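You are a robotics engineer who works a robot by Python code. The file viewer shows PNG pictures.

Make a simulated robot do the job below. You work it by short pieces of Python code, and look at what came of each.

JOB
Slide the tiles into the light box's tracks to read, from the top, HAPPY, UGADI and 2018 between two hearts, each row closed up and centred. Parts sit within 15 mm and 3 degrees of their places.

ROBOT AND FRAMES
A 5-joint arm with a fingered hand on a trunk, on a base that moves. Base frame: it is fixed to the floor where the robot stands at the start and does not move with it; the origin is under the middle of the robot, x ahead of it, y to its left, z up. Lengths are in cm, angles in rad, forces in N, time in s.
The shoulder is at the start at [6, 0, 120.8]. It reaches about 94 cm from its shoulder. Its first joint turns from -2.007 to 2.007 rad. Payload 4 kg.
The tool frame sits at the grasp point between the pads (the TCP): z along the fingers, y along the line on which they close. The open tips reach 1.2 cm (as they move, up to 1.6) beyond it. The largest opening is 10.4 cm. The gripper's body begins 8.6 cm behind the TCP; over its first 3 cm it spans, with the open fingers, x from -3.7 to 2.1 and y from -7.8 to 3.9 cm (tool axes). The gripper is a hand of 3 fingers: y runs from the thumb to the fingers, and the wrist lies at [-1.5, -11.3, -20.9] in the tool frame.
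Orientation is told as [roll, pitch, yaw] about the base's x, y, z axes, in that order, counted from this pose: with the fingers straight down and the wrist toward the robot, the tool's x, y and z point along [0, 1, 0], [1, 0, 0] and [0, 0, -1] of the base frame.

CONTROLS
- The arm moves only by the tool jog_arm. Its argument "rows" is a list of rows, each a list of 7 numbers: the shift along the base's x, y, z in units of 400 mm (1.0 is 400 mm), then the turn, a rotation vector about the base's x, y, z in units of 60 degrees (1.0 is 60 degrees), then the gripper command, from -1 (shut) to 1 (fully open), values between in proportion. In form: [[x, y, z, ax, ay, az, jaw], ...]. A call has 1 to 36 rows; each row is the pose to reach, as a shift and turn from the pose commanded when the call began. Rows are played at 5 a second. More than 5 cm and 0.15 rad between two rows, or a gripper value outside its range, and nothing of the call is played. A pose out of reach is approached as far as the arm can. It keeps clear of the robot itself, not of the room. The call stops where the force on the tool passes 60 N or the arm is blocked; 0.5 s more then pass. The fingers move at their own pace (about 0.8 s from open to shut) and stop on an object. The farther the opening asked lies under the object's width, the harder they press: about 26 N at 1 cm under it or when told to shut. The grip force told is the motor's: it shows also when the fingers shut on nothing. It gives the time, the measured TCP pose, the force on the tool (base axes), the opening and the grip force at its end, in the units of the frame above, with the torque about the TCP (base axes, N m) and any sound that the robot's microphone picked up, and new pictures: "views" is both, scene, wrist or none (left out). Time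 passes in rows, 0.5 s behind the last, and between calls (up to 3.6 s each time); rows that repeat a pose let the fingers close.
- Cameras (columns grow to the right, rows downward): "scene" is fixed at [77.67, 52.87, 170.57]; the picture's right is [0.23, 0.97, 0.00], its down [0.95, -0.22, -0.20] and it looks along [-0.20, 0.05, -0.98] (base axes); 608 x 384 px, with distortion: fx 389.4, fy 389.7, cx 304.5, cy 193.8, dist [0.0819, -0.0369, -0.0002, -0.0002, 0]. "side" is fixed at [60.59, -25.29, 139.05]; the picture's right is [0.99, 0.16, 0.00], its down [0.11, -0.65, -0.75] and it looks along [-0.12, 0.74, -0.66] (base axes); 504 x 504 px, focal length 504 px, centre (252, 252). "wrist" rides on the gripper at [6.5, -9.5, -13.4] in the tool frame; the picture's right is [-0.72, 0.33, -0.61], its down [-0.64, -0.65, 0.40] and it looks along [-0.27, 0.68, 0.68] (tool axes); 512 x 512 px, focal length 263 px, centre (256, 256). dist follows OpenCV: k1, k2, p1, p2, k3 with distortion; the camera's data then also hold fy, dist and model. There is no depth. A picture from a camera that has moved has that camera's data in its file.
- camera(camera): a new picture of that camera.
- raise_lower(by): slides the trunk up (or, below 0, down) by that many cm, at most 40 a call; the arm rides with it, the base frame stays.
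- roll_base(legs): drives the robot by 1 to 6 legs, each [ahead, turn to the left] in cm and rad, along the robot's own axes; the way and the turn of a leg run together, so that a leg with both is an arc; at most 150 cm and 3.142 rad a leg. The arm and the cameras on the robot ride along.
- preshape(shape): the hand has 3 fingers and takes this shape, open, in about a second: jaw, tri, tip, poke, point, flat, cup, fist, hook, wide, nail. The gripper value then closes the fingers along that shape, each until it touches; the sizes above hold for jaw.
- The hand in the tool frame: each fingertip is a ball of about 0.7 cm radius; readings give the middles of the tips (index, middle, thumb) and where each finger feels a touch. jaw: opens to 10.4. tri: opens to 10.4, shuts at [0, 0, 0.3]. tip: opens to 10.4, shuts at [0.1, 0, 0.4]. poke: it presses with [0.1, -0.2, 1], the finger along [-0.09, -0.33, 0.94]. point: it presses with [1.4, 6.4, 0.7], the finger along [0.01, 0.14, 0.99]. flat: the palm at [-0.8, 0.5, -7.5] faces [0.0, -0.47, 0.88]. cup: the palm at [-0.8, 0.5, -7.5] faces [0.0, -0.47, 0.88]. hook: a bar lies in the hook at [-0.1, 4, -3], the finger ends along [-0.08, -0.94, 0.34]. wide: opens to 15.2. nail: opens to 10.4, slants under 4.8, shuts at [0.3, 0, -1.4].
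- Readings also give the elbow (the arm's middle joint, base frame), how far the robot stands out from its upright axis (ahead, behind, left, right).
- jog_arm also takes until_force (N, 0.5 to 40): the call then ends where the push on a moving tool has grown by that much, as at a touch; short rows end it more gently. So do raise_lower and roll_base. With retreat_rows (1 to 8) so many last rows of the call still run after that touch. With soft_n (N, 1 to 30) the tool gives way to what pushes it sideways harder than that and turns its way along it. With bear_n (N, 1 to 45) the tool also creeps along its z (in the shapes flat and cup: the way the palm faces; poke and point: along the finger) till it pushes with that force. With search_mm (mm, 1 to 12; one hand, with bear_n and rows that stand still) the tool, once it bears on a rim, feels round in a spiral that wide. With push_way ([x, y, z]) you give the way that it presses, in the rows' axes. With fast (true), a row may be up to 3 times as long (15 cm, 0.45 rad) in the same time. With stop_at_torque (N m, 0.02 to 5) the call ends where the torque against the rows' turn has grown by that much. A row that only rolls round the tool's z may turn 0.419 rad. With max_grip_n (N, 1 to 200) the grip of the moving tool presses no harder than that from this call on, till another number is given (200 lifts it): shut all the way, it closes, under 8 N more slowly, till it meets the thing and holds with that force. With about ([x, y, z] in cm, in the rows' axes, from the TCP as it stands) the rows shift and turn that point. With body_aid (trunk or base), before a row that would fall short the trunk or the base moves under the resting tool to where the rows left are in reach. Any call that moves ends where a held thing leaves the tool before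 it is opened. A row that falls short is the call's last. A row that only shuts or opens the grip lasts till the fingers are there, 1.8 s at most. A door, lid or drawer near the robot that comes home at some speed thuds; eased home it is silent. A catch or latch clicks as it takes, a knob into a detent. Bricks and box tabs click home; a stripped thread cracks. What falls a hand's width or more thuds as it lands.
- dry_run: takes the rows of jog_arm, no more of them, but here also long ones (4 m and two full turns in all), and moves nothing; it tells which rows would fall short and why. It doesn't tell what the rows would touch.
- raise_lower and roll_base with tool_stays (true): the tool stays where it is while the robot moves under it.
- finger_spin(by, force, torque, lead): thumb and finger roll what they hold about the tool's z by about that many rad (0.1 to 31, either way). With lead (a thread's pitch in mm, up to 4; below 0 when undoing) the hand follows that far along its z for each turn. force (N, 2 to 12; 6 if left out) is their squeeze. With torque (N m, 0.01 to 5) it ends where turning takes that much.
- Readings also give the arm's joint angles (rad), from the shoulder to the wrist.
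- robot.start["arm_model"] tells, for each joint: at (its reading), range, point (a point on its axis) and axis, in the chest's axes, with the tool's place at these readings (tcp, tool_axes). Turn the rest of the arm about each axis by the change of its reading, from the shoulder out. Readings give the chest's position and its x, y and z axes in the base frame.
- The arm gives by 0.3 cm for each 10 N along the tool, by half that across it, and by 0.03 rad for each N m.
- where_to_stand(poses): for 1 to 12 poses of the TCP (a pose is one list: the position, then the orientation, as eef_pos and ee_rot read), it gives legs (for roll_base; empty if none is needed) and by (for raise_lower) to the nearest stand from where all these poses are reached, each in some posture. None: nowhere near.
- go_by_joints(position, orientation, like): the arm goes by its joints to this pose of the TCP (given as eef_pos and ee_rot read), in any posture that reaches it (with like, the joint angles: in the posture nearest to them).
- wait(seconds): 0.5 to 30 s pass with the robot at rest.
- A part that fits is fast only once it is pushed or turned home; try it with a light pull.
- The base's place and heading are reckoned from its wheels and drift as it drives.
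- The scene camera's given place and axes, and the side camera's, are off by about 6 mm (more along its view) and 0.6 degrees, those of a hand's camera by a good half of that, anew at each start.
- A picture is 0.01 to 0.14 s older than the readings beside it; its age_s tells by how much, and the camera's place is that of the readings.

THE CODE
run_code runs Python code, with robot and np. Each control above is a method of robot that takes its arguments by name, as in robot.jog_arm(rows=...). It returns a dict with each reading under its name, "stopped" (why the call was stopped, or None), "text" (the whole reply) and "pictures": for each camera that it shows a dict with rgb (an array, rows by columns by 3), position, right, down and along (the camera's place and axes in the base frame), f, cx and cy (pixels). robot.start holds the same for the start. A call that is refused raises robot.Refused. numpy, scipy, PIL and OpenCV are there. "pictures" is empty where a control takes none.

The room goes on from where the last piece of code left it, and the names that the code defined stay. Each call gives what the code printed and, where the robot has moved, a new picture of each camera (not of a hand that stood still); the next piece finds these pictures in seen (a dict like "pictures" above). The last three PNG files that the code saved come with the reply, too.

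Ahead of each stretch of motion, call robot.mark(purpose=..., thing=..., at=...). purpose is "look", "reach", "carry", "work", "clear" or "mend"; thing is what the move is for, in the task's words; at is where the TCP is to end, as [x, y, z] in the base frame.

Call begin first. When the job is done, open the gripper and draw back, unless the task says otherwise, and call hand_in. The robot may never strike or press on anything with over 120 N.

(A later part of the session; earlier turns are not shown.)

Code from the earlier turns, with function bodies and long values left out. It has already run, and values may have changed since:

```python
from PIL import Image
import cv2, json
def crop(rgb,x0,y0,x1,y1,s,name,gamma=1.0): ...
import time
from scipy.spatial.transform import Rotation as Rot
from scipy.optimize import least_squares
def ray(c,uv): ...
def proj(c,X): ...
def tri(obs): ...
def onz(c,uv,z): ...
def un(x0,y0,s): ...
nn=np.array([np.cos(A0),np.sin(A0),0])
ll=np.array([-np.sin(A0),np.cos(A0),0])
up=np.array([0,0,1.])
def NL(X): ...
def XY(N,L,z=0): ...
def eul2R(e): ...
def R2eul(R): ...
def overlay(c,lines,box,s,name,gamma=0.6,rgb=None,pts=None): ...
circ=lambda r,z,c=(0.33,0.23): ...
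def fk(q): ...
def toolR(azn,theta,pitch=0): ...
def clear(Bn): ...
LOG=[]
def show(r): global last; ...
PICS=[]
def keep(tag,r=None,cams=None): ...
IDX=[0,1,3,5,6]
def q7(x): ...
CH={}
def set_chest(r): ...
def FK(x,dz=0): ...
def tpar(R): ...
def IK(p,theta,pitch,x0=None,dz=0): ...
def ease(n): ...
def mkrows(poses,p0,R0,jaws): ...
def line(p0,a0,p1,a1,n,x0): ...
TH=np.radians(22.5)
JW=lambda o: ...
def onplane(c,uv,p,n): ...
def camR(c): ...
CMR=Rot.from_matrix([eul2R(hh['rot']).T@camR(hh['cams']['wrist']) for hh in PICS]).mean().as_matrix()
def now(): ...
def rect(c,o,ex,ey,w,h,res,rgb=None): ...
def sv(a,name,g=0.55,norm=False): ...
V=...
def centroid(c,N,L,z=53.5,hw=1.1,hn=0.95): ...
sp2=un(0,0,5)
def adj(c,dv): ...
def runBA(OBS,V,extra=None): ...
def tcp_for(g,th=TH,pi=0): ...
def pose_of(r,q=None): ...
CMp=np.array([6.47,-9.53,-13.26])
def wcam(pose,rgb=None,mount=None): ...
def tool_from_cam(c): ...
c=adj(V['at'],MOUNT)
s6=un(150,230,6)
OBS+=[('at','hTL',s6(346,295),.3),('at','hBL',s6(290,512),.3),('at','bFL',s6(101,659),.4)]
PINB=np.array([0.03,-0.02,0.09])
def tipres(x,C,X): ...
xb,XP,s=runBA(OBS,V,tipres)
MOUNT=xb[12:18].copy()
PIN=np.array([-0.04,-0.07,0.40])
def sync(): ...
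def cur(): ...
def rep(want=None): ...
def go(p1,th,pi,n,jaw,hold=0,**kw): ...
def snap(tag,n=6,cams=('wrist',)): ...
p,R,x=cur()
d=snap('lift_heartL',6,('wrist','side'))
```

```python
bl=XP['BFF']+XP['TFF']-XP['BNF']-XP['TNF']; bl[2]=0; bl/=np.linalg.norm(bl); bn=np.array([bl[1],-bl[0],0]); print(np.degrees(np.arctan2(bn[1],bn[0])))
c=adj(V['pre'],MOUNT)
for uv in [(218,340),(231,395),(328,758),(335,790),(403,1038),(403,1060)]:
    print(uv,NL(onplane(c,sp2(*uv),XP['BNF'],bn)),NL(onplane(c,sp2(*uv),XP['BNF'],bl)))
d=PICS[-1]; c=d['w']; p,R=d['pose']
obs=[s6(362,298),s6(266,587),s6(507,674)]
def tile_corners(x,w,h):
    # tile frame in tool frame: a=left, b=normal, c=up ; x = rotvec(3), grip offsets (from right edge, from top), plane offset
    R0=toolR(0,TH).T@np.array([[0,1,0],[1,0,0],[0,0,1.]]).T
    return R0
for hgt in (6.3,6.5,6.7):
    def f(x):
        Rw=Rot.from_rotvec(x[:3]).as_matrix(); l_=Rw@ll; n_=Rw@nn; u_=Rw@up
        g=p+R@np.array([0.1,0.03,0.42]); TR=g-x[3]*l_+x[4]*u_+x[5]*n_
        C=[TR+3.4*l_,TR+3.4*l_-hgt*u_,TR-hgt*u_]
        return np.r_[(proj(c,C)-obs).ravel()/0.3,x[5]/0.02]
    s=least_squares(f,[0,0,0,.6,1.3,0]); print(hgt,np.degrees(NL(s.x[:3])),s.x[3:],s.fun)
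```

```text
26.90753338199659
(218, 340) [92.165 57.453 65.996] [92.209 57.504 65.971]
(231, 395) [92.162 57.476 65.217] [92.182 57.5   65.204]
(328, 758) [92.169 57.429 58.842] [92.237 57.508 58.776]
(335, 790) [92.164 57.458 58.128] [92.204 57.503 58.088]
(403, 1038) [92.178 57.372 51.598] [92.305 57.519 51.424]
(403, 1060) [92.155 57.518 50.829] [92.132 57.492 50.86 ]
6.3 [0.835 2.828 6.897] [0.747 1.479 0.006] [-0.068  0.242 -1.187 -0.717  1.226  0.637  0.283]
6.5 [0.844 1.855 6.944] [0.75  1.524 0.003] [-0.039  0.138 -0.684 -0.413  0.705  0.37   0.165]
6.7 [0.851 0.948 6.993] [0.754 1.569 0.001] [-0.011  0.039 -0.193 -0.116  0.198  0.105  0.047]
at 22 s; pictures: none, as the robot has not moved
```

```python
from scipy.interpolate import CubicSpline, PchipInterpolator
PIN=np.array([0.1,0.03,0.42])
def IKg(g,th,pi,x0):
    def f(x):
        pp,R=FK(x); az,t_,p_=tpar(R)
        return np.r_[pp+R@PIN-g,30*(t_-th),30*(p_-pi)]
    s=least_squares(f,x0,bounds=([-1.95,-0.31,0.23,-2.02,-3],[1.95,2.7,2.56,2.02,3]))
    assert np.linalg.norm(s.fun)<0.02,(NL(g),s.fun)
    return s.x
def plan(wps,n,easing=True):
    # wps: list of (pinch point, theta, pitch); smooth path from the present pose
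    p,R,x=cur(); a=tpar(R)
    K=np.array([np.r_[p+R@PIN,a[1],a[2]]]+[np.r_[g,th,pi] for g,th,pi in wps])
    dd=np.linalg.norm(np.diff(K*[1,1,1,15,15],axis=0),axis=1)+1e-6; s=np.r_[0,np.cumsum(dd)]/dd.sum()
    sp_=PchipInterpolator(s,K) if len(K)>2 else (lambda u:K[0]+(K[1]-K[0])*u)
    poses=[]
    for u in (ease(n) if easing else np.arange(1,n+1)/n):
        k=sp_(u); x=IKg(k[:3],k[3],k[4],x); poses.append(FK(x))
    return poses,p,R
def path(wps,n,jaw,hold=0,easing=True,dry=False,**kw):
    poses,p,R=plan(wps,n,easing); poses+=[poses[-1]]*hold
    jaws=[jaw]*len(poses) if np.isscalar(jaw) else list(jaw)
    rows=mkrows(poses,p,R,jaws)
    if dry:
        for pp,RR in poses: print(NL(pp+RR@PIN),np.degrees(tpar(RR)))
        print(robot.dry_run(rows=rows)['text']); return
    r=show(robot.jog_arm(rows=rows,**kw)); rep(poses[-1]); return r
r=path([(XY(85,42,60.6),TH,0),(XY(91,49.5,58.6),TH,0),(XY(93.45,52.9,57.2),TH,0)],12,-1)
d=snap('stand_heartL',10,('wrist','side'))
crop(d['w']['rgb'],110,170,310,380,5.5,'a.png',0.55)
crop(d['cams']['side']['rgb'],320,180,410,270,10,'b.png',0.55)
```

```text
t 24.4 stop None pos [72.24, 79.04, 57.51] NL [93.129 52.848 57.51 ] rot [0.397, 0.002, 0.441] F [0.2, 0.6, 0.4] T [-0.03, 0.01, -0.01] open 0.0 8.3 q [0.031, 1.339, 0.0, 0.654, 0.0, 0.408, 0.609] base [21.04, 7.34, 0.948] chest [21.35, 7.01, 83.18]
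    {'fingertips': [[0.18, 0.61, 0.4], [-0.92, -0.18, -5.86], [0.02, -0.5, 0.23]], 'touch': [[0.06, 0.15, 0.28], None, [0.04, 0.11, 0.31]], "joints allow a turn about the tool's z of": [0.0, 0.0]}
  pinch NL [93.216 53.    57.113] az,th,pi [25.253 22.7   -0.138] err [-0.233  0.099 -0.088]
at 24 s; pictures: scene, wrist, side, a.png, b.png
```

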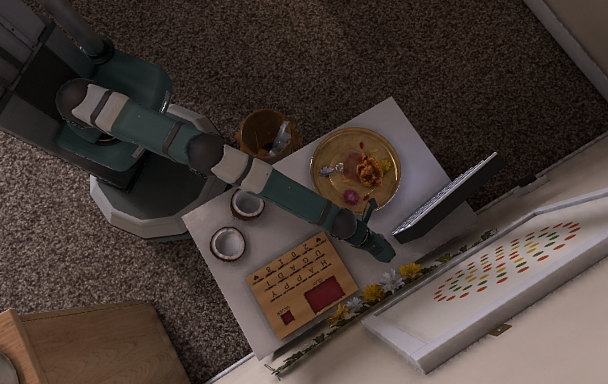

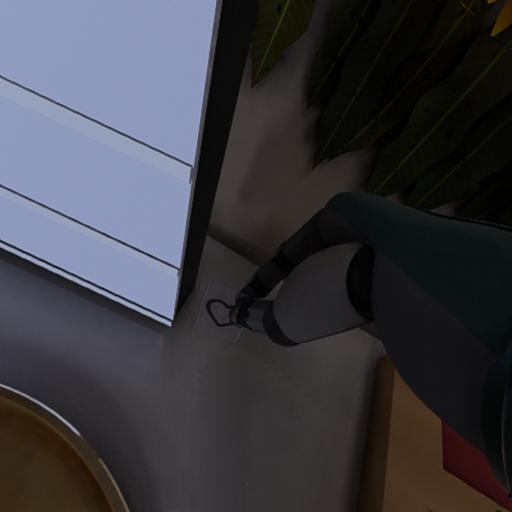

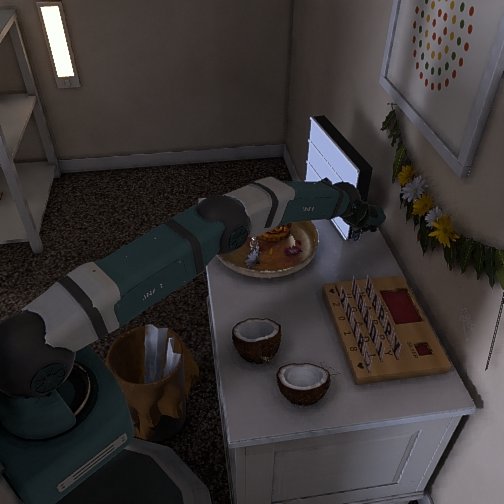

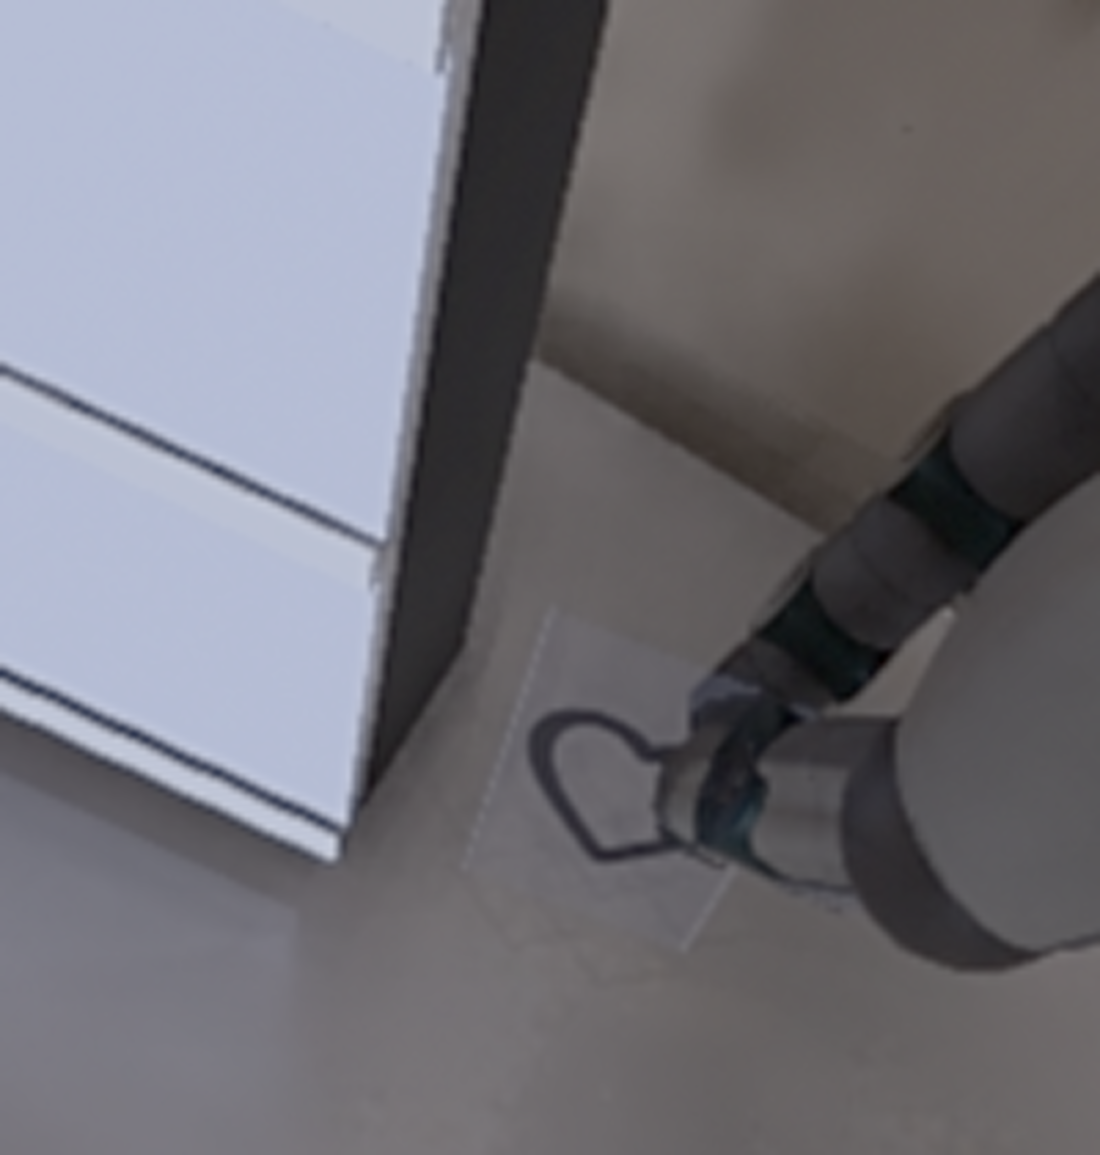

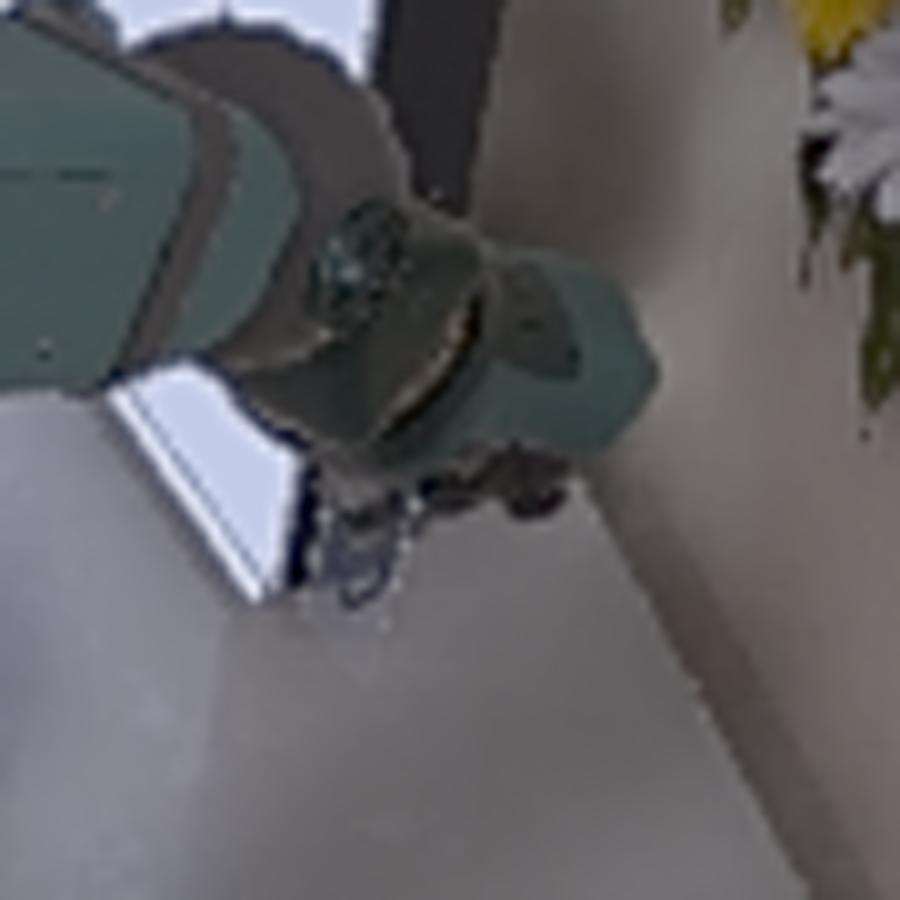

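```python
r=show(robot.wait(seconds=0.5)); rep()
d=snap('stand_heartL2',16)
W=d['w']['rgb']
def crop2(rgb,x0,y0,x1,y1,s,g=0.7,interp=cv2.INTER_CUBIC,lo=0,hi=255):
    a=np.clip((rgb[y0:y1,x0:x1].astype(np.float32)-lo)/(hi-lo),0,1)**g
    return (np.clip(cv2.resize(a,None,fx=s,fy=s,interpolation=interp),0,1)*255).astype(np.uint8)
Image.fromarray(np.hstack([crop2(W,176,155,206,195,16),crop2(W,164,255,194,295,16),crop2(W,156,298,186,338,16)])).save('a.png')
Wp=V['pre']['rgb'];Wa=V['at']['rgb']
Image.fromarray(np.hstack([crop2(Wp,30,55,60,95,16),crop2(Wp,52,135,82,175,16),crop2(Wp,66,185,96,225,16)])).save('b.png')
Image.fromarray(crop2(W,185,270,265,355,12,1.0,lo=30,hi=80)).save('c.png')
```

```text
t 24.9 stop None pos [72.26, 79.03, 57.53] NL [93.145 52.832 57.53 ] rot [0.398, 0.0, 0.439] F [0.5, 0.2, -0.3] T [-0.01, 0.02, -0.01] open 0.0 8.1 q [0.033, 1.337, 0.0, 0.656, 0.0, 0.405, 0.609] base [21.04, 7.34, 0.948] chest [21.35, 7.01, 83.18]
    {'mean force': [-0.22, -0.25, -0.66], 'fingertips': [[0.18, 0.61, 0.4], [-0.92, -0.18, -5.86], [0.02, -0.5, 0.23]], 'touch': [[0.09, 0.24, 0.26], None, [0.12, 0.1, 0.29]]}
  pinch NL [93.358 52.897 57.235] az,th,pi [25.138 22.781  0.022]
at 25 s; pictures: scene, wrist, side, a.png, b.png, c.png
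```

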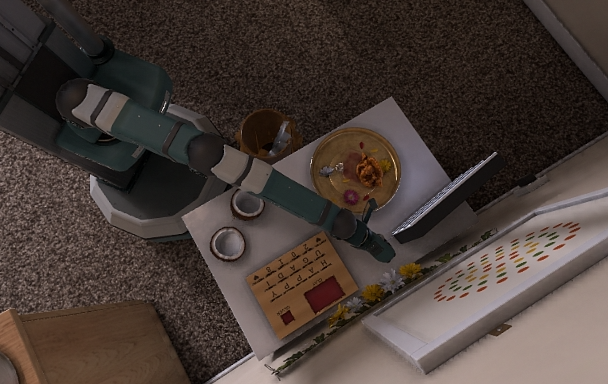

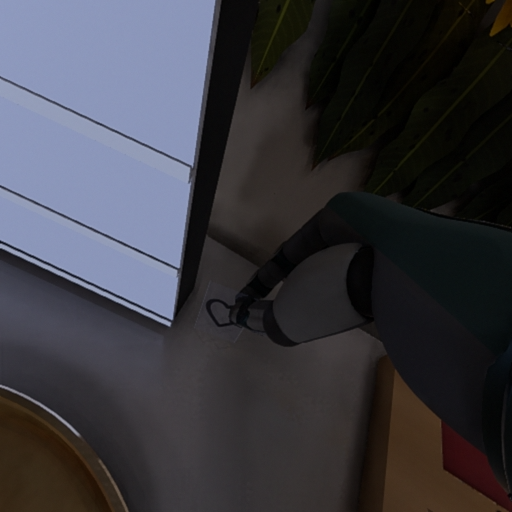

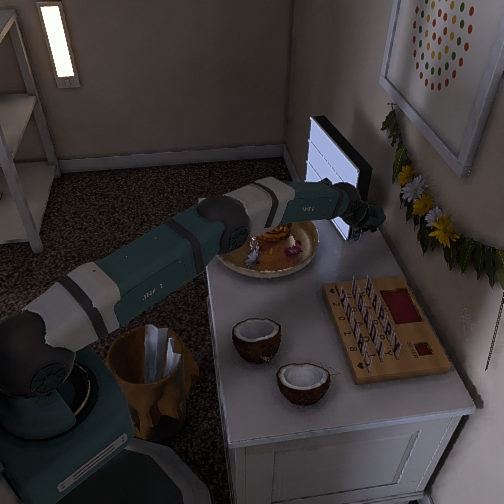

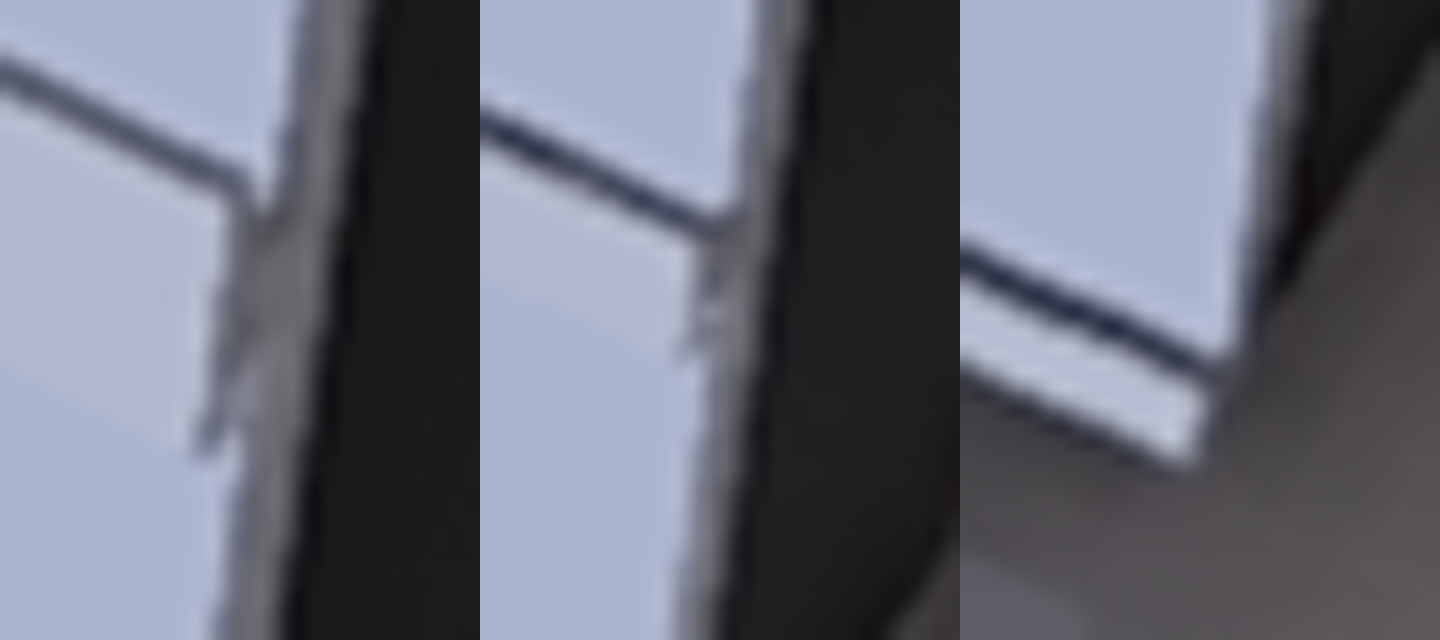

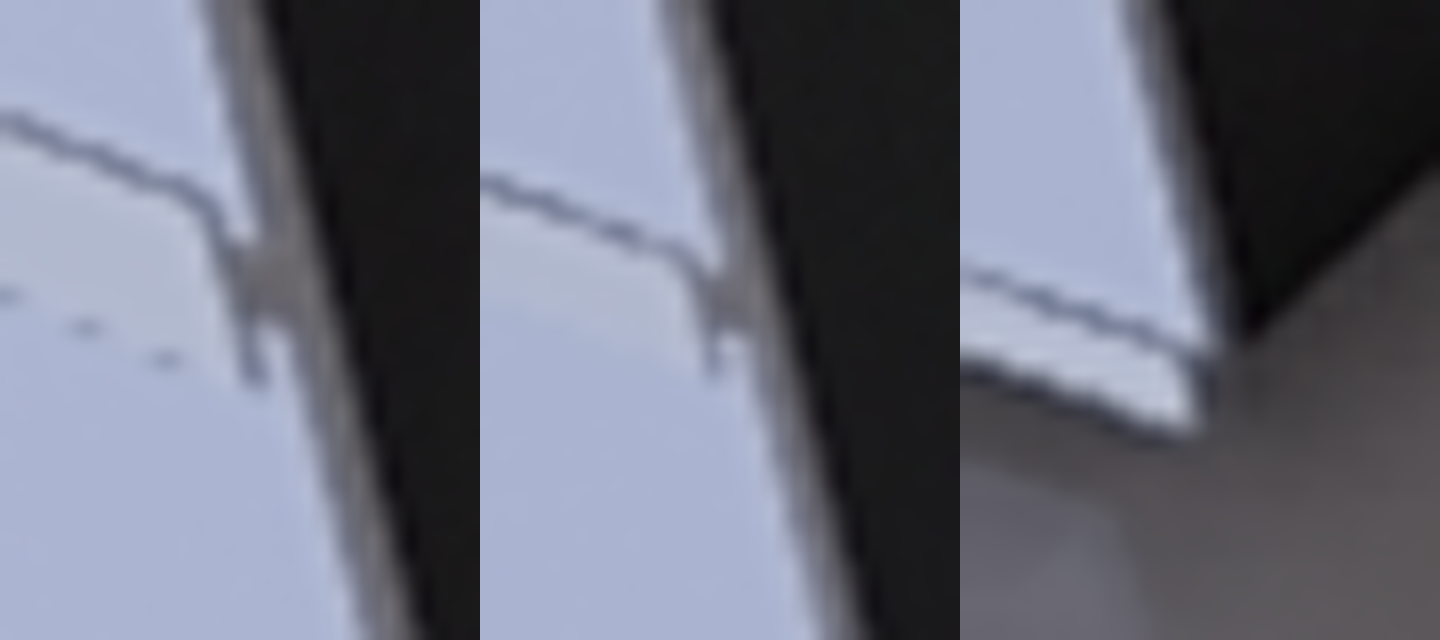

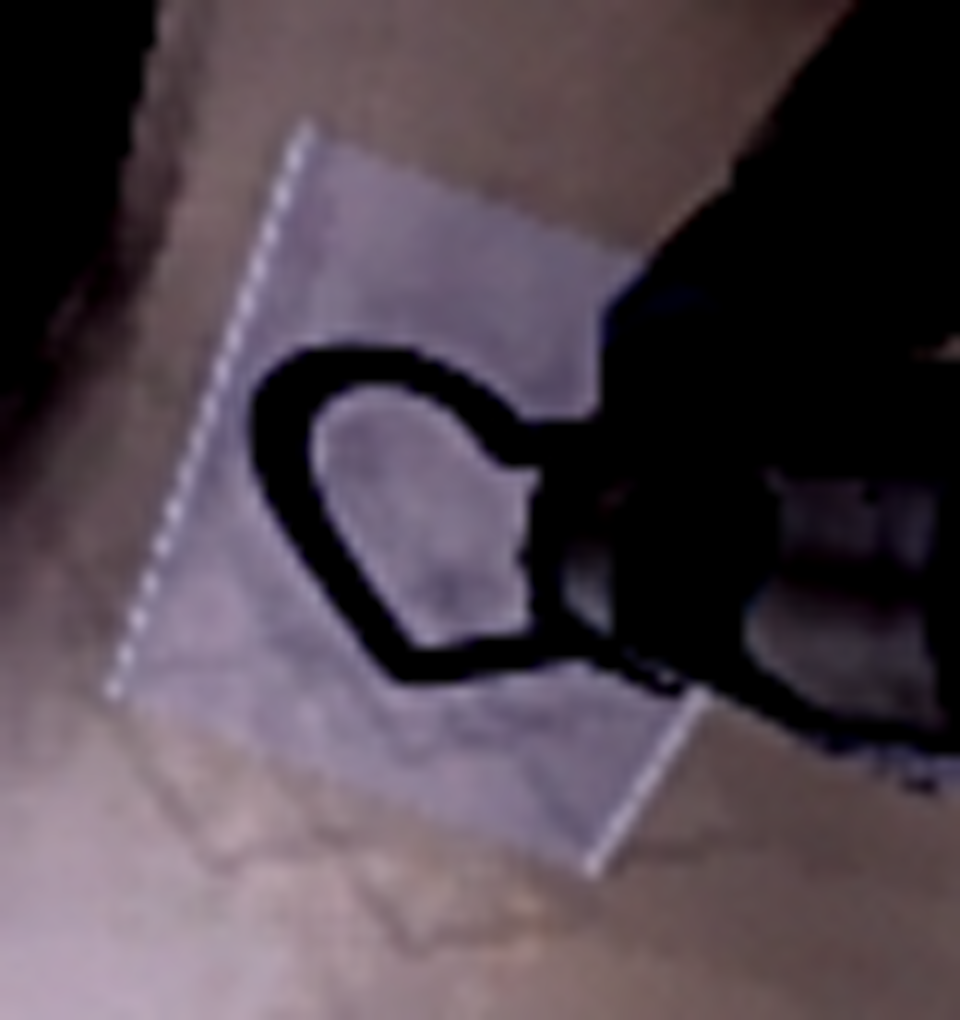

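```python
SS=8
def boxframe(B):
    az=B['az']; v=np.array([np.cos(az),np.sin(az),0]); u=np.array([-v[1],v[0],0])
    return np.array([B['x'],B['y'],B['z']]),u,v
def BW(B,uvw):
    o,u,v=boxframe(B); a=np.array(uvw,float); return o+a@np.stack([u,v,up])
def WB(B,X):
    o,u,v=boxframe(B); return (np.array(X,float)-o)@np.stack([u,v,up]).T
def clip_poly(c,Xs,zmin=2.0):
    z=(Xs-c['position'])@c['along']; out=[]
    for i in range(len(Xs)):
        j=(i+1)%len(Xs)
        if z[i]>=zmin: out.append(Xs[i])
        if (z[i]>=zmin)!=(z[j]>=zmin): out.append(Xs[i]+(Xs[j]-Xs[i])*(zmin-z[i])/(z[j]-z[i]))
    return np.array(out)
def box_faces(B,cb):
    F=[]; Wd=B['W']
    def cub(v0,v1,w0,w1,lf,ls,lt):
        if cb[2]>w1: F.append((lt,[(0,v0,w1),(Wd,v0,w1),(Wd,v1,w1),(0,v1,w1)]))
        if cb[2]<w0: F.append((lt,[(0,v0,w0),(Wd,v0,w0),(Wd,v1,w0),(0,v1,w0)]))
        if cb[0]<0: F.append((ls,[(0,v0,w0),(0,v1,w0),(0,v1,w1),(0,v0,w1)]))
        F.append((lf,[(0,v0,w0),(Wd,v0,w0),(Wd,v0,w1),(0,v0,w1)]))
    zs=[B['z0']+k*B['pitch'] for k in range(4)]; H=zs[3]+B['z0']
    cub(B['tp'],B['D'],0,H,5,5,5); cub(0,B['tp'],0,H,1,3,4)
    for k,z in enumerate(zs): cub(-B['g'],0,0 if k==0 else z-B['a'],H if k==3 else z+B['a'],2,3,4)
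    for k,z in enumerate(zs): cub(-B['g']-B['tl'],-B['g'],0 if k==0 else z-B['b'],H if k==3 else z+B['b'],2,3,4)
    return F
def poly_cov(q,roi,soft=0.15):
    # exact-ish antialiased coverage of a convex polygon on a 3x supersampled grid
    gx,gy=roi; a=0.5*np.sum(q[:,0]*np.roll(q[:,1],-1)-q[:,1]*np.roll(q[:,0],-1)); s=np.sign(a); cov=np.ones(gx.shape,np.float32)
    ramps=[]
    for i in range(len(q)):
        e=q[(i+1)%len(q)]-q[i]; n=np.hypot(*e)
        if n<1e-6: continue
        dd=s*((gy-q[i,1])*e[0]-(gx-q[i,0])*e[1])/n
        ramps.append(np.clip(0.5+dd/(2*soft),0,1))
    return np.prod(ramps,0)
def render_labels(c,faces,x0,y0,x1,y1,nl):
    im=np.zeros(((y1-y0)*SS,(x1-x0)*SS),np.uint8)
    gx,gy=np.meshgrid(x0+(np.arange((x1-x0)*SS)+.5)/SS,y0+(np.arange((y1-y0)*SS)+.5)/SS)
    for lab,Xs in faces:
        Xs=clip_poly(c,Xs)
        if len(Xs)<3: continue
        q=proj(c,Xs); s=np.sign(np.sum(q[:,0]*np.roll(q[:,1],-1)-q[:,1]*np.roll(q[:,0],-1)))
        lo=np.maximum(np.floor((q.min(0)-[x0,y0])*SS).astype(int),0); hi=np.minimum(np.ceil((q.max(0)-[x0,y0])*SS).astype(int)+1,[im.shape[1],im.shape[0]])
        if (hi<=lo).any(): continue
        sl=(slice(lo[1],hi[1]),slice(lo[0],hi[0])); m=np.ones(im[sl].shape,bool)
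        for i in range(len(q)):
            e=q[(i+1)%len(q)]-q[i]; m&=s*((gy[sl]-q[i,1])*e[0]-(gx[sl]-q[i,0])*e[1])>=0
        im[sl][m]=lab
    return np.stack([cv2.resize((im==l).astype(np.float32),(x1-x0,y1-y0),interpolation=cv2.INTER_AREA) for l in range(nl)],-1)
o=XP['BNF']+0.3*bn
B0=dict(x=o[0],y=o[1],z=50.9,az=np.radians(26.9),W=30.,D=4.0,tp=0.28,g=0.2,tl=0.1,a=0.15,b=0.4,z0=0.4,pitch=7.14)
def box_lines(B):
    L_=[]
    for k in range(4):
        z=B['z0']+k*B['pitch']; f=-B['g']-B['tl']
        L_.append([(8,f,z+B['b']),(0,f,z+B['b']),(0,f,z-B['b']),(8,f,z-B['b'])])
    L_+=[[(0,v,0),(0,v,7),(0,v,14),(0,v,22)] for v in (0,B['tp'],B['D'])]
    return [(BW(B,l),(255,0,0)) for l in L_]
print([ (i,h['tag']) for i,h in enumerate(PICS)])
for i in range(len(PICS)):
    if 'w' not in PICS[i] and 'pose' in PICS[i]: PICS[i]['w']=wcam(PICS[i]['pose'],PICS[i]['cams']['wrist']['rgb'],MOUNT)
overlay(PICS[-1]['w'],box_lines(B0),(130,140,250,340),5,'a.png')
overlay(PICS[4]['w'],box_lines(B0),(0,20,120,220),5,'b.png')
a_=PICS[-1]['w']['rgb'];b_=PICS[-2]['w']['rgb']
print(cv2.phaseCorrelate(a_[0:330,0:250,1].astype(np.float64),b_[0:330,0:250,1].astype(np.float64),cv2.createHanningWindow((250,330),cv2.CV_64F)), PICS[-1]['cams']['wrist']['position'],PICS[-2]['cams']['wrist']['position'])
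print(np.round(a_[100,195:225,1]))
```

```text
[(0, 'start'), (1, 'stand'), (2, 'hover1'), (3, 'hover2'), (4, 'pre_heartL'), (5, 'at_heartL'), (6, 'grip_heartL'), (7, 'lift_heartL'), (8, 'stand_heartL'), (9, 'stand_heartL2')]
((0.43364337384812757, 0.08784511224317271), 0.8498416098271603) [63.46 75.64 72.38] [63.46 75.67 72.36]
[155. 155. 155. 155. 155. 158. 148.  86.  67.  75.  73.  50.  17.   6.   9.  10.  10.  10.  10.  10.  10.  10.  10.  10.  10.  10.  11.  11.  11.  11.]
at 25 s; pictures: a.png, b.png
```

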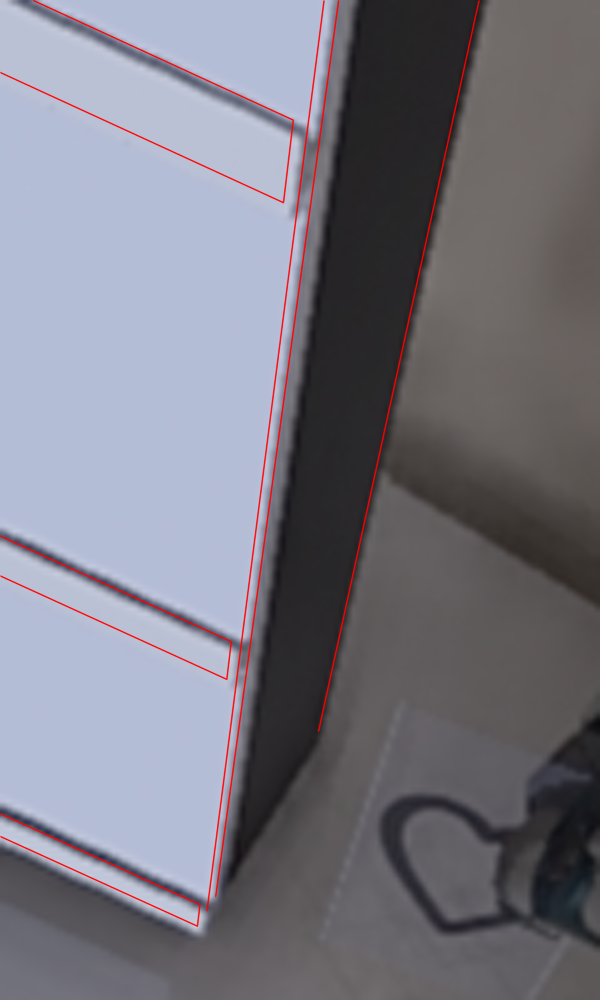

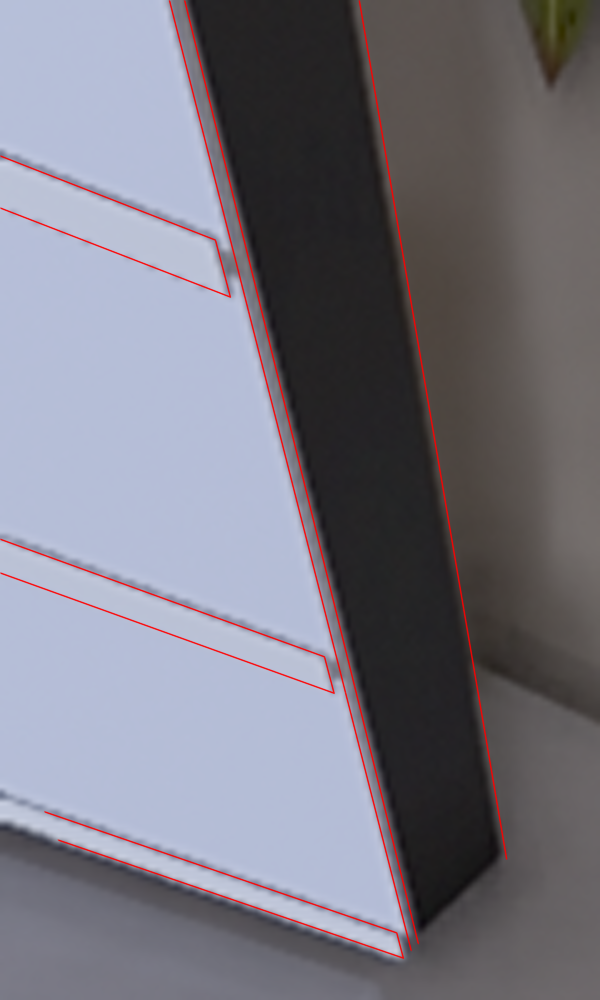

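```python
import os; print(os.cpu_count())
NS=5
_j=(np.arange(NS*NS)+.5)/(NS*NS); JX=_j; JY=((np.arange(NS*NS)*7)%(NS*NS)+.5)/(NS*NS)
def cubs_of(B):
    zs=[B['z0']+k*B['pitch'] for k in range(4)]; H=zs[3]+B['z0']
    C=[(B['tp'],B['D'],0,H,5,5,5),(0,B['tp'],0,H,1,3,4)]
    for k,z in enumerate(zs):
        C.append((-B['g'],0,0 if k==0 else z-B['a'],H if k==3 else z+B['a'],2,3,7))
        C.append((-B['g']-B['tl'],-B['g'],0 if k==0 else z-B['b'],H if k==3 else z+B['b'],2,3,4))
    return C
def cast(c,B,px,py):
    o,u,v=boxframe(B); M=np.stack([u,v,up]); O=M@(c['position']-o); A=(M@np.stack([c['right'],c['down'],c['along']],1)).astype(np.float32)
    x=((px-256)/c['f']).astype(np.float32); y=((py-256)/c['f']).astype(np.float32)
    iu,iv,iw=[1/(A[i,0]*x+A[i,1]*y+A[i,2]) for i in range(3)]
    O=O.astype(np.float32)
    t0=-O[0]*iu; t1=(np.float32(B['W'])-O[0])*iu; un_,ux=np.minimum(t0,t1),np.maximum(t0,t1)
    best=np.full(x.shape,1e9,np.float32); lab=np.zeros(x.shape,np.uint8)
    for v0,v1,w0,w1,lf,ls,lt in cubs_of(B):
        vn=(np.float32(v0)-O[1])*iv; vx=(np.float32(v1)-O[1])*iv
        a=(np.float32(w0)-O[2])*iw; b=(np.float32(w1)-O[2])*iw; wn,wx=np.minimum(a,b),np.maximum(a,b)
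        tn=np.maximum(np.maximum(un_,vn),wn); tx=np.minimum(np.minimum(ux,vx),wx)
        m=np.nonzero((tn<tx)&(tn>0)&(tn<best))[0]
        best[m]=tn[m]; lab[m]=np.where(tn[m]==vn[m],lf,np.where(tn[m]==un_[m],ls,lt))
    m=np.nonzero(lab==0)[0]; tt=-O[2]*iw[m]; ok=(tt>0)&(O[1]+tt/iv[m]<0)&(O[0]+tt/iu[m]>0.3); lab[m[ok]]=6
    return lab
def luma(rgb): return (rgb.astype(np.float32)@np.array([.299,.587,.114],np.float32))
HAND=np.zeros((512,512),np.uint8); cv2.fillPoly(HAND,[np.array([[212,320],[232,280],[290,225],[330,185],[512,205],[512,512],[440,440],[375,335],[290,372],[220,350]])],1)
class BoxView:
    def __init__(s,rgb,c,B,excl=None,umax=14):
        s.Y=luma(rgb); gy,gx=np.mgrid[:512,:512]
        lab=cast(c,dict(B,W=umax),gx.ravel()+.5,gy.ravel()+.5).reshape(512,512)
        labf=cast(c,B,gx.ravel()+.5,gy.ravel()+.5).reshape(512,512)
        e=(cv2.dilate(labf,np.ones((3,3)))!=cv2.erode(labf,np.ones((3,3))))
        m=cv2.dilate(e.astype(np.uint8),np.ones((5,5)))>0
        bad=(labf==0)|((lab!=labf)&(labf!=6))|(HAND>0)
        if excl is not None: bad|=excl
        near=cv2.dilate(((lab>0)&(lab!=6)).astype(np.uint8),np.ones((9,9)))>0
        m&=near&~(cv2.dilate(bad.astype(np.uint8),np.ones((7,7)))>0); m[:4]=0;m[:,:4]=0;m[-4:]=0;m[:,-4:]=0
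        s.m=m; big=cv2.dilate(m.astype(np.uint8),np.ones((7,7)))>0
        s.by,s.bx=np.nonzero(big); s.px=(s.bx[:,None]+JX).ravel(); s.py=(s.by[:,None]+JY).ravel()
        s.y0,s.y1,s.x0,s.x1=s.by.min(),s.by.max()+1,s.bx.min(),s.bx.max()+1
        s.my,s.mx=np.nonzero(m); s.obs=s.Y[m]; s.gx=(s.mx-s.mx.mean())/100; s.gy=(s.my-s.my.mean())/100
    def basis(s,c,B,psf):
        lab=cast(c,B,s.px,s.py).reshape(-1,NS*NS); cols=[]
        for l in (1,2,3,4,5,6,7):
            im=np.zeros((s.y1-s.y0,s.x1-s.x0),np.float32); im[s.by-s.y0,s.bx-s.x0]=(lab==l).mean(1)
            a=cv2.GaussianBlur(im,(7,7),psf[0]); a=a+psf[2]*(a-cv2.GaussianBlur(a,(7,7),psf[1]))
            cols.append(a[s.my-s.y0,s.mx-s.x0])
        A=np.stack(cols,1)
        return np.hstack([A,A[:,[0,1,2,3,5]]*s.gx[:,None],A[:,[0,1,2,3,5]]*s.gy[:,None],A[:,[0]]*s.gx[:,None]**2,A[:,[0]]*s.gy[:,None]**2]).astype(np.float64)
    def res(s,c,B,psf):
        A=s.basis(c,B,psf); k=np.linalg.solve(A.T@A+1e-3*np.eye(A.shape[1]),A.T@s.obs); s.k=k; return A@k-s.obs
    def pic(s,r):
        a=np.zeros((512,512)); a[s.my,s.mx]=r; return a
def move(c,dv):
    # small world-frame shift and turn about the camera's place
    c2=dict(c); R=Rot.from_rotvec(dv[3:]).as_matrix(); c2['position']=c['position']+dv[:3]
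    for k in('right','down','along'): c2[k]=R@c[k]
    return c2
def GN(f,x,steps,iters=6,verbose=False):
    x=np.array(x,float); r=f(x)
    for it in range(iters):
        J=np.stack([(f(x+np.eye(len(x))[i]*steps[i])-f(x-np.eye(len(x))[i]*steps[i]))/(2*steps[i]) for i in range(len(x))],1)
        dx=-np.linalg.lstsq(J,r,rcond=None)[0]; 
        for a in (1,.5,.25,0):
            r2=f(x+a*dx)
            if r2@r2<=r@r: break
        x=x+a*dx; imp=1-(r2@r2)/(r@r); r=r2
        if verbose: print(it,a,np.sqrt(np.mean(r**2)))
        if imp<2e-3: break
    return x,r,J
PSF=[0.6,1.2,0.4]
t0=time.time()
VI=[3,4,5,7,9]; DV={}
for i in VI:
    c=PICS[i]['w']; dv=np.zeros(6)
    for rep_ in range(2):
        bv=BoxView(c['rgb'],move(c,dv),B0)
        dv,r,J=GN(lambda x:np.r_[bv.res(move(c,x),B0,PSF)/20,x/[.15,.15,.15,.002,.002,.002]],dv,[.02]*3+[.001]*3,5)
    DV[i]=dv; print(i,len(bv.obs),dv,np.sqrt(np.mean(r**2))*20,bv.k[:7],time.time()-t0)
```

```text
2
3 2352 [ 0.109  0.032 -0.003  0.002 -0.     0.003] 5.875907197381407 [163.282 169.218  -2.185  54.056  13.285 238.889  78.476] 2.0104851722717285
4 4592 [ 0.202 -0.031 -0.087  0.002  0.     0.006] 5.721999285790588 [156.123 162.027 -87.282  40.834  13.038 -18.577 102.422] 9.025416374206543
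5 3638 [ 0.247  0.037 -0.102  0.004  0.     0.009] 5.9392213895384 [ 153.173  157.29   -61.109   41.605   12.488 -181.652   75.32 ] 14.535958290100098
7 4700 [ 0.179 -0.137 -0.124  0.007 -0.003  0.01 ] 5.844109387122492 [152.734 158.101 -93.415  38.529  12.823 -96.147  48.326] 22.269762754440308
9 12023 [ 0.041 -0.169  0.061  0.005 -0.005  0.011] 9.044682480960985 [155.763 160.406 314.333  39.887  68.823 512.656   6.974] 42.24045133590698
at 25 s; pictures: none, as the robot has not moved
```

```python
GK=['tp','g','tl','a','b','z0']
def joint(VI,DV,B,psf,iters=3):
    B=dict(B); psf=list(psf); info={}
    for it in range(iters):
        n=len(VI); ng=len(GK)+3; Hs=np.zeros((6*n+ng,)*2); gs=np.zeros(6*n+ng); tot=[]
        for j,i in enumerate(VI):
            c=PICS[i]['w']; bv=BoxView(c['rgb'],move(c,DV[i]),B,umax=10)
            def f(x):
                B2=dict(B); 
                for k,v in zip(GK,x[6:]): B2[k]=v
                return bv.res(move(c,x[:6]),B2,x[-3:])/12
            x=np.r_[DV[i],[B[k] for k in GK],psf]; st=[.015]*3+[.0008]*3+[.015]*len(GK)+[.05]*3
            r=f(x); J=np.stack([(f(x+np.eye(len(x))[k]*st[k])-f(x-np.eye(len(x))[k]*st[k]))/(2*st[k]) for k in range(len(x))],1)
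            w=1/np.sqrt(1+(r*12/8)**2); J=J*w[:,None]; rw=r*w
            ix=np.r_[6*j+np.arange(6),6*n+np.arange(ng)]; Hs[np.ix_(ix,ix)]+=J.T@J; gs[ix]+=J.T@rw
            pw=1/np.array([.5]*3+[.02]*3)**2; Hs[ix[:6],ix[:6]]+=pw; gs[ix[:6]]+=pw*DV[i]
            tot.append(np.sqrt(np.mean(r**2))*12); info[i]=(bv,r*12,J[:,:6].T@J[:,:6])
        Hs[-3:,-3:]+=np.eye(3)*100
        dx=-np.linalg.solve(Hs,gs)
        for j,i in enumerate(VI): DV[i]=DV[i]+dx[6*j:6*j+6]
        for k,v in zip(GK,dx[6*n:]): B[k]+=v
        psf=list(np.array(psf)+dx[-3:]); print(np.round(tot,2),{k:round(B[k],3) for k in GK},np.round(psf,2),round(time.time()-t0))
    return B,psf,info
t0=time.time()
c=PICS[9]['w']; DV[9]=np.array([0.1,-0.2,0.05,0,0,0.0])
VI=[4,5,7,9]
B1,PSF1,info=joint(VI,DV,B0,PSF,3)
for i in VI: print(i,DV[i])
ims=[np.clip(128+4*info[i][0].pic(info[i][1])[0:340,0:250],0,255) for i in (4,9)]
Image.fromarray(cv2.resize(np.hstack(ims).astype(np.uint8),None,fx=3,fy=3,interpolation=cv2.INTER_NEAREST)).save('a.png')
```

```text
[ 5.63  5.7   5.53 14.56] {'tp': np.float64(0.311), 'g': np.float64(0.183), 'tl': np.float64(0.124), 'a': np.float64(0.159), 'b': np.float64(0.398), 'z0': np.float64(0.389)} [0.61 1.09 0.46] 14
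[ 5.04  5.12  4.92 11.28] {'tp': np.float64(0.327), 'g': np.float64(0.178), 'tl': np.float64(0.133), 'a': np.float64(0.169), 'b': np.float64(0.401), 'z0': np.float64(0.381)} [0.62 1.03 0.6 ] 24
[4.86 5.01 4.76 8.91] {'tp': np.float64(0.334), 'g': np.float64(0.179), 'tl': np.float64(0.135), 'a': np.float64(0.174), 'b': np.float64(0.404), 'z0': np.float64(0.378)} [0.64 0.98 0.75] 33
4 [ 0.253 -0.051 -0.122  0.003  0.     0.008]
5 [ 0.309  0.014 -0.123  0.004  0.     0.011]
7 [ 0.234 -0.16  -0.155  0.007 -0.003  0.012]
9 [ 0.079 -0.283  0.095 -0.001 -0.005  0.005]
at 25 s; pictures: a.png
```

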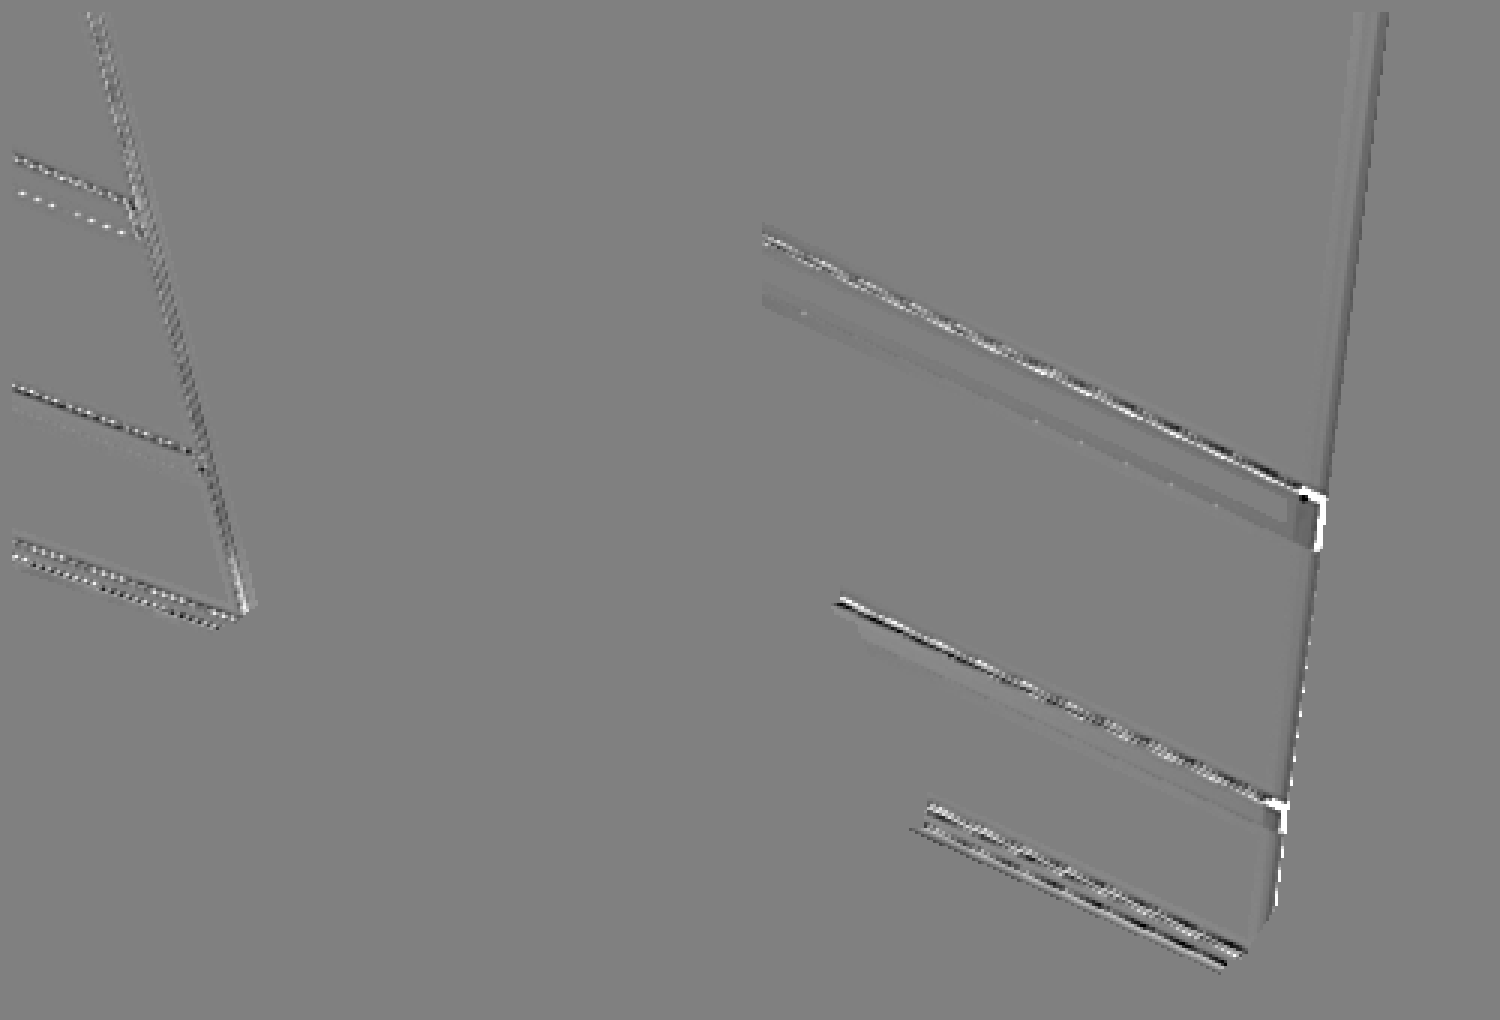

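```python
COL=np.array([20,155,160,72,42,12,60,50.],np.float32)
def coarse(c,B,excl=None,rng=0.5):
    Y=luma(c['rgb']); gy,gx=np.mgrid[:512,:512]; o,u,v=boxframe(B)
    lab=cast(c,B,gx.ravel()+.5,gy.ravel()+.5).reshape(512,512); l2=cast(c,dict(B,W=10),gx.ravel()+.5,gy.ravel()+.5).reshape(512,512)
    e=(cv2.dilate(lab,np.ones((3,3)))!=cv2.erode(lab,np.ones((3,3))))&(l2>0)&(l2<5)
    m=(cv2.dilate(e.astype(np.uint8),np.ones((15,15)))>0)&(HAND==0)
    if excl is not None: m&=~excl
    py,px=np.nonzero(m); py,px=py[::2],px[::2]; y=Y[py,px]; best=np.zeros(3)
    def sc(d):
        m_=COL[cast(move(c,np.r_[d,0,0,0]),B,px+.5,py+.5)]; return -np.corrcoef(m_,y)[0,1]
    for st,n in ((0.08,int(rng/0.08)),(0.03,3)):
        for ax in (u,v,u,v):
            cand=[best+ax*st*k for k in range(-n,n+1)]; best=cand[int(np.argmin([sc(d) for d in cand]))]
    return np.r_[best,0,0,0]
B0b=dict(B1); B0b['az']=np.radians(26.5)
for i in VI+[3]: DV[i]=coarse(PICS[i]['w'],B0b); print(i,DV[i])
t0=time.time(); VI=[3,4,5,7,9]
B1,PSF1,info=joint(VI,DV,B0b,PSF1,5)
for i in VI: print(i,DV[i],info[i][0].k[:7])
ims=[np.clip(128+4*info[i][0].pic(info[i][1])[0:340,0:250],0,255) for i in (4,9)]
Image.fromarray(cv2.resize(np.hstack(ims).astype(np.uint8),None,fx=3,fy=3,interpolation=cv2.INTER_NEAREST)).save('a.png')
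```

```text
4 [ 0.013 -0.027  0.     0.     0.     0.   ]
5 [0.023 0.134 0.    0.    0.    0.   ]
7 [0.014 0.152 0.    0.    0.    0.   ]
9 [0.023 0.134 0.    0.    0.    0.   ]
3 [0.036 0.107 0.    0.    0.    0.   ]
[ 5.45  6.07  5.48  6.41 10.52] {'tp': np.float64(0.341), 'g': np.float64(0.185), 'tl': np.float64(0.127), 'a': np.float64(0.181), 'b': np.float64(0.405), 'z0': np.float64(0.388)} [0.65 0.94 0.78] 8
[5.08 5.15 5.33 5.04 7.84] {'tp': np.float64(0.349), 'g': np.float64(0.187), 'tl': np.float64(0.123), 'a': np.float64(0.187), 'b': np.float64(0.406), 'z0': np.float64(0.39)} [0.66 0.94 0.84] 17
[5.   4.93 5.28 4.85 6.73] {'tp': np.float64(0.357), 'g': np.float64(0.186), 'tl': np.float64(0.122), 'a': np.float64(0.192), 'b': np.float64(0.407), 'z0': np.float64(0.388)} [0.66 0.93 0.88] 28
[5.05 4.9  5.26 4.87 6.17] {'tp': np.float64(0.364), 'g': np.float64(0.183), 'tl': np.float64(0.122), 'a': np.float64(0.195), 'b': np.float64(0.407), 'z0': np.float64(0.387)} [0.67 0.92 0.92] 38
[5.13 4.92 5.3  4.93 5.88] {'tp': np.float64(0.368), 'g': np.float64(0.181), 'tl': np.float64(0.123), 'a': np.float64(0.198), 'b': np.float64(0.408), 'z0': np.float64(0.385)} [0.67 0.91 0.96] 48
3 [ 0.098  0.059 -0.027  0.002  0.     0.002] [163.804 169.989 130.062  80.665  10.245 117.514  51.851]
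4 [ 0.128 -0.032 -0.125  0.004  0.     0.003] [156.661 162.062 156.856  61.073   9.305 -17.406 105.631]
5 [ 0.122  0.126 -0.056  0.002  0.001  0.003] [ 153.494  157.355  157.072   62.101    8.694 -148.83    71.819]
7 [ 0.075  0.109 -0.03   0.002 -0.001  0.002] [153.045 158.178 148.255  59.983   8.902 -79.639  59.122]
9 [-0.02   0.047  0.046  0.003 -0.003  0.003] [ 156.072  160.774 -162.089   56.488   14.412  147.288   10.992]
at 25 s; pictures: a.png
```

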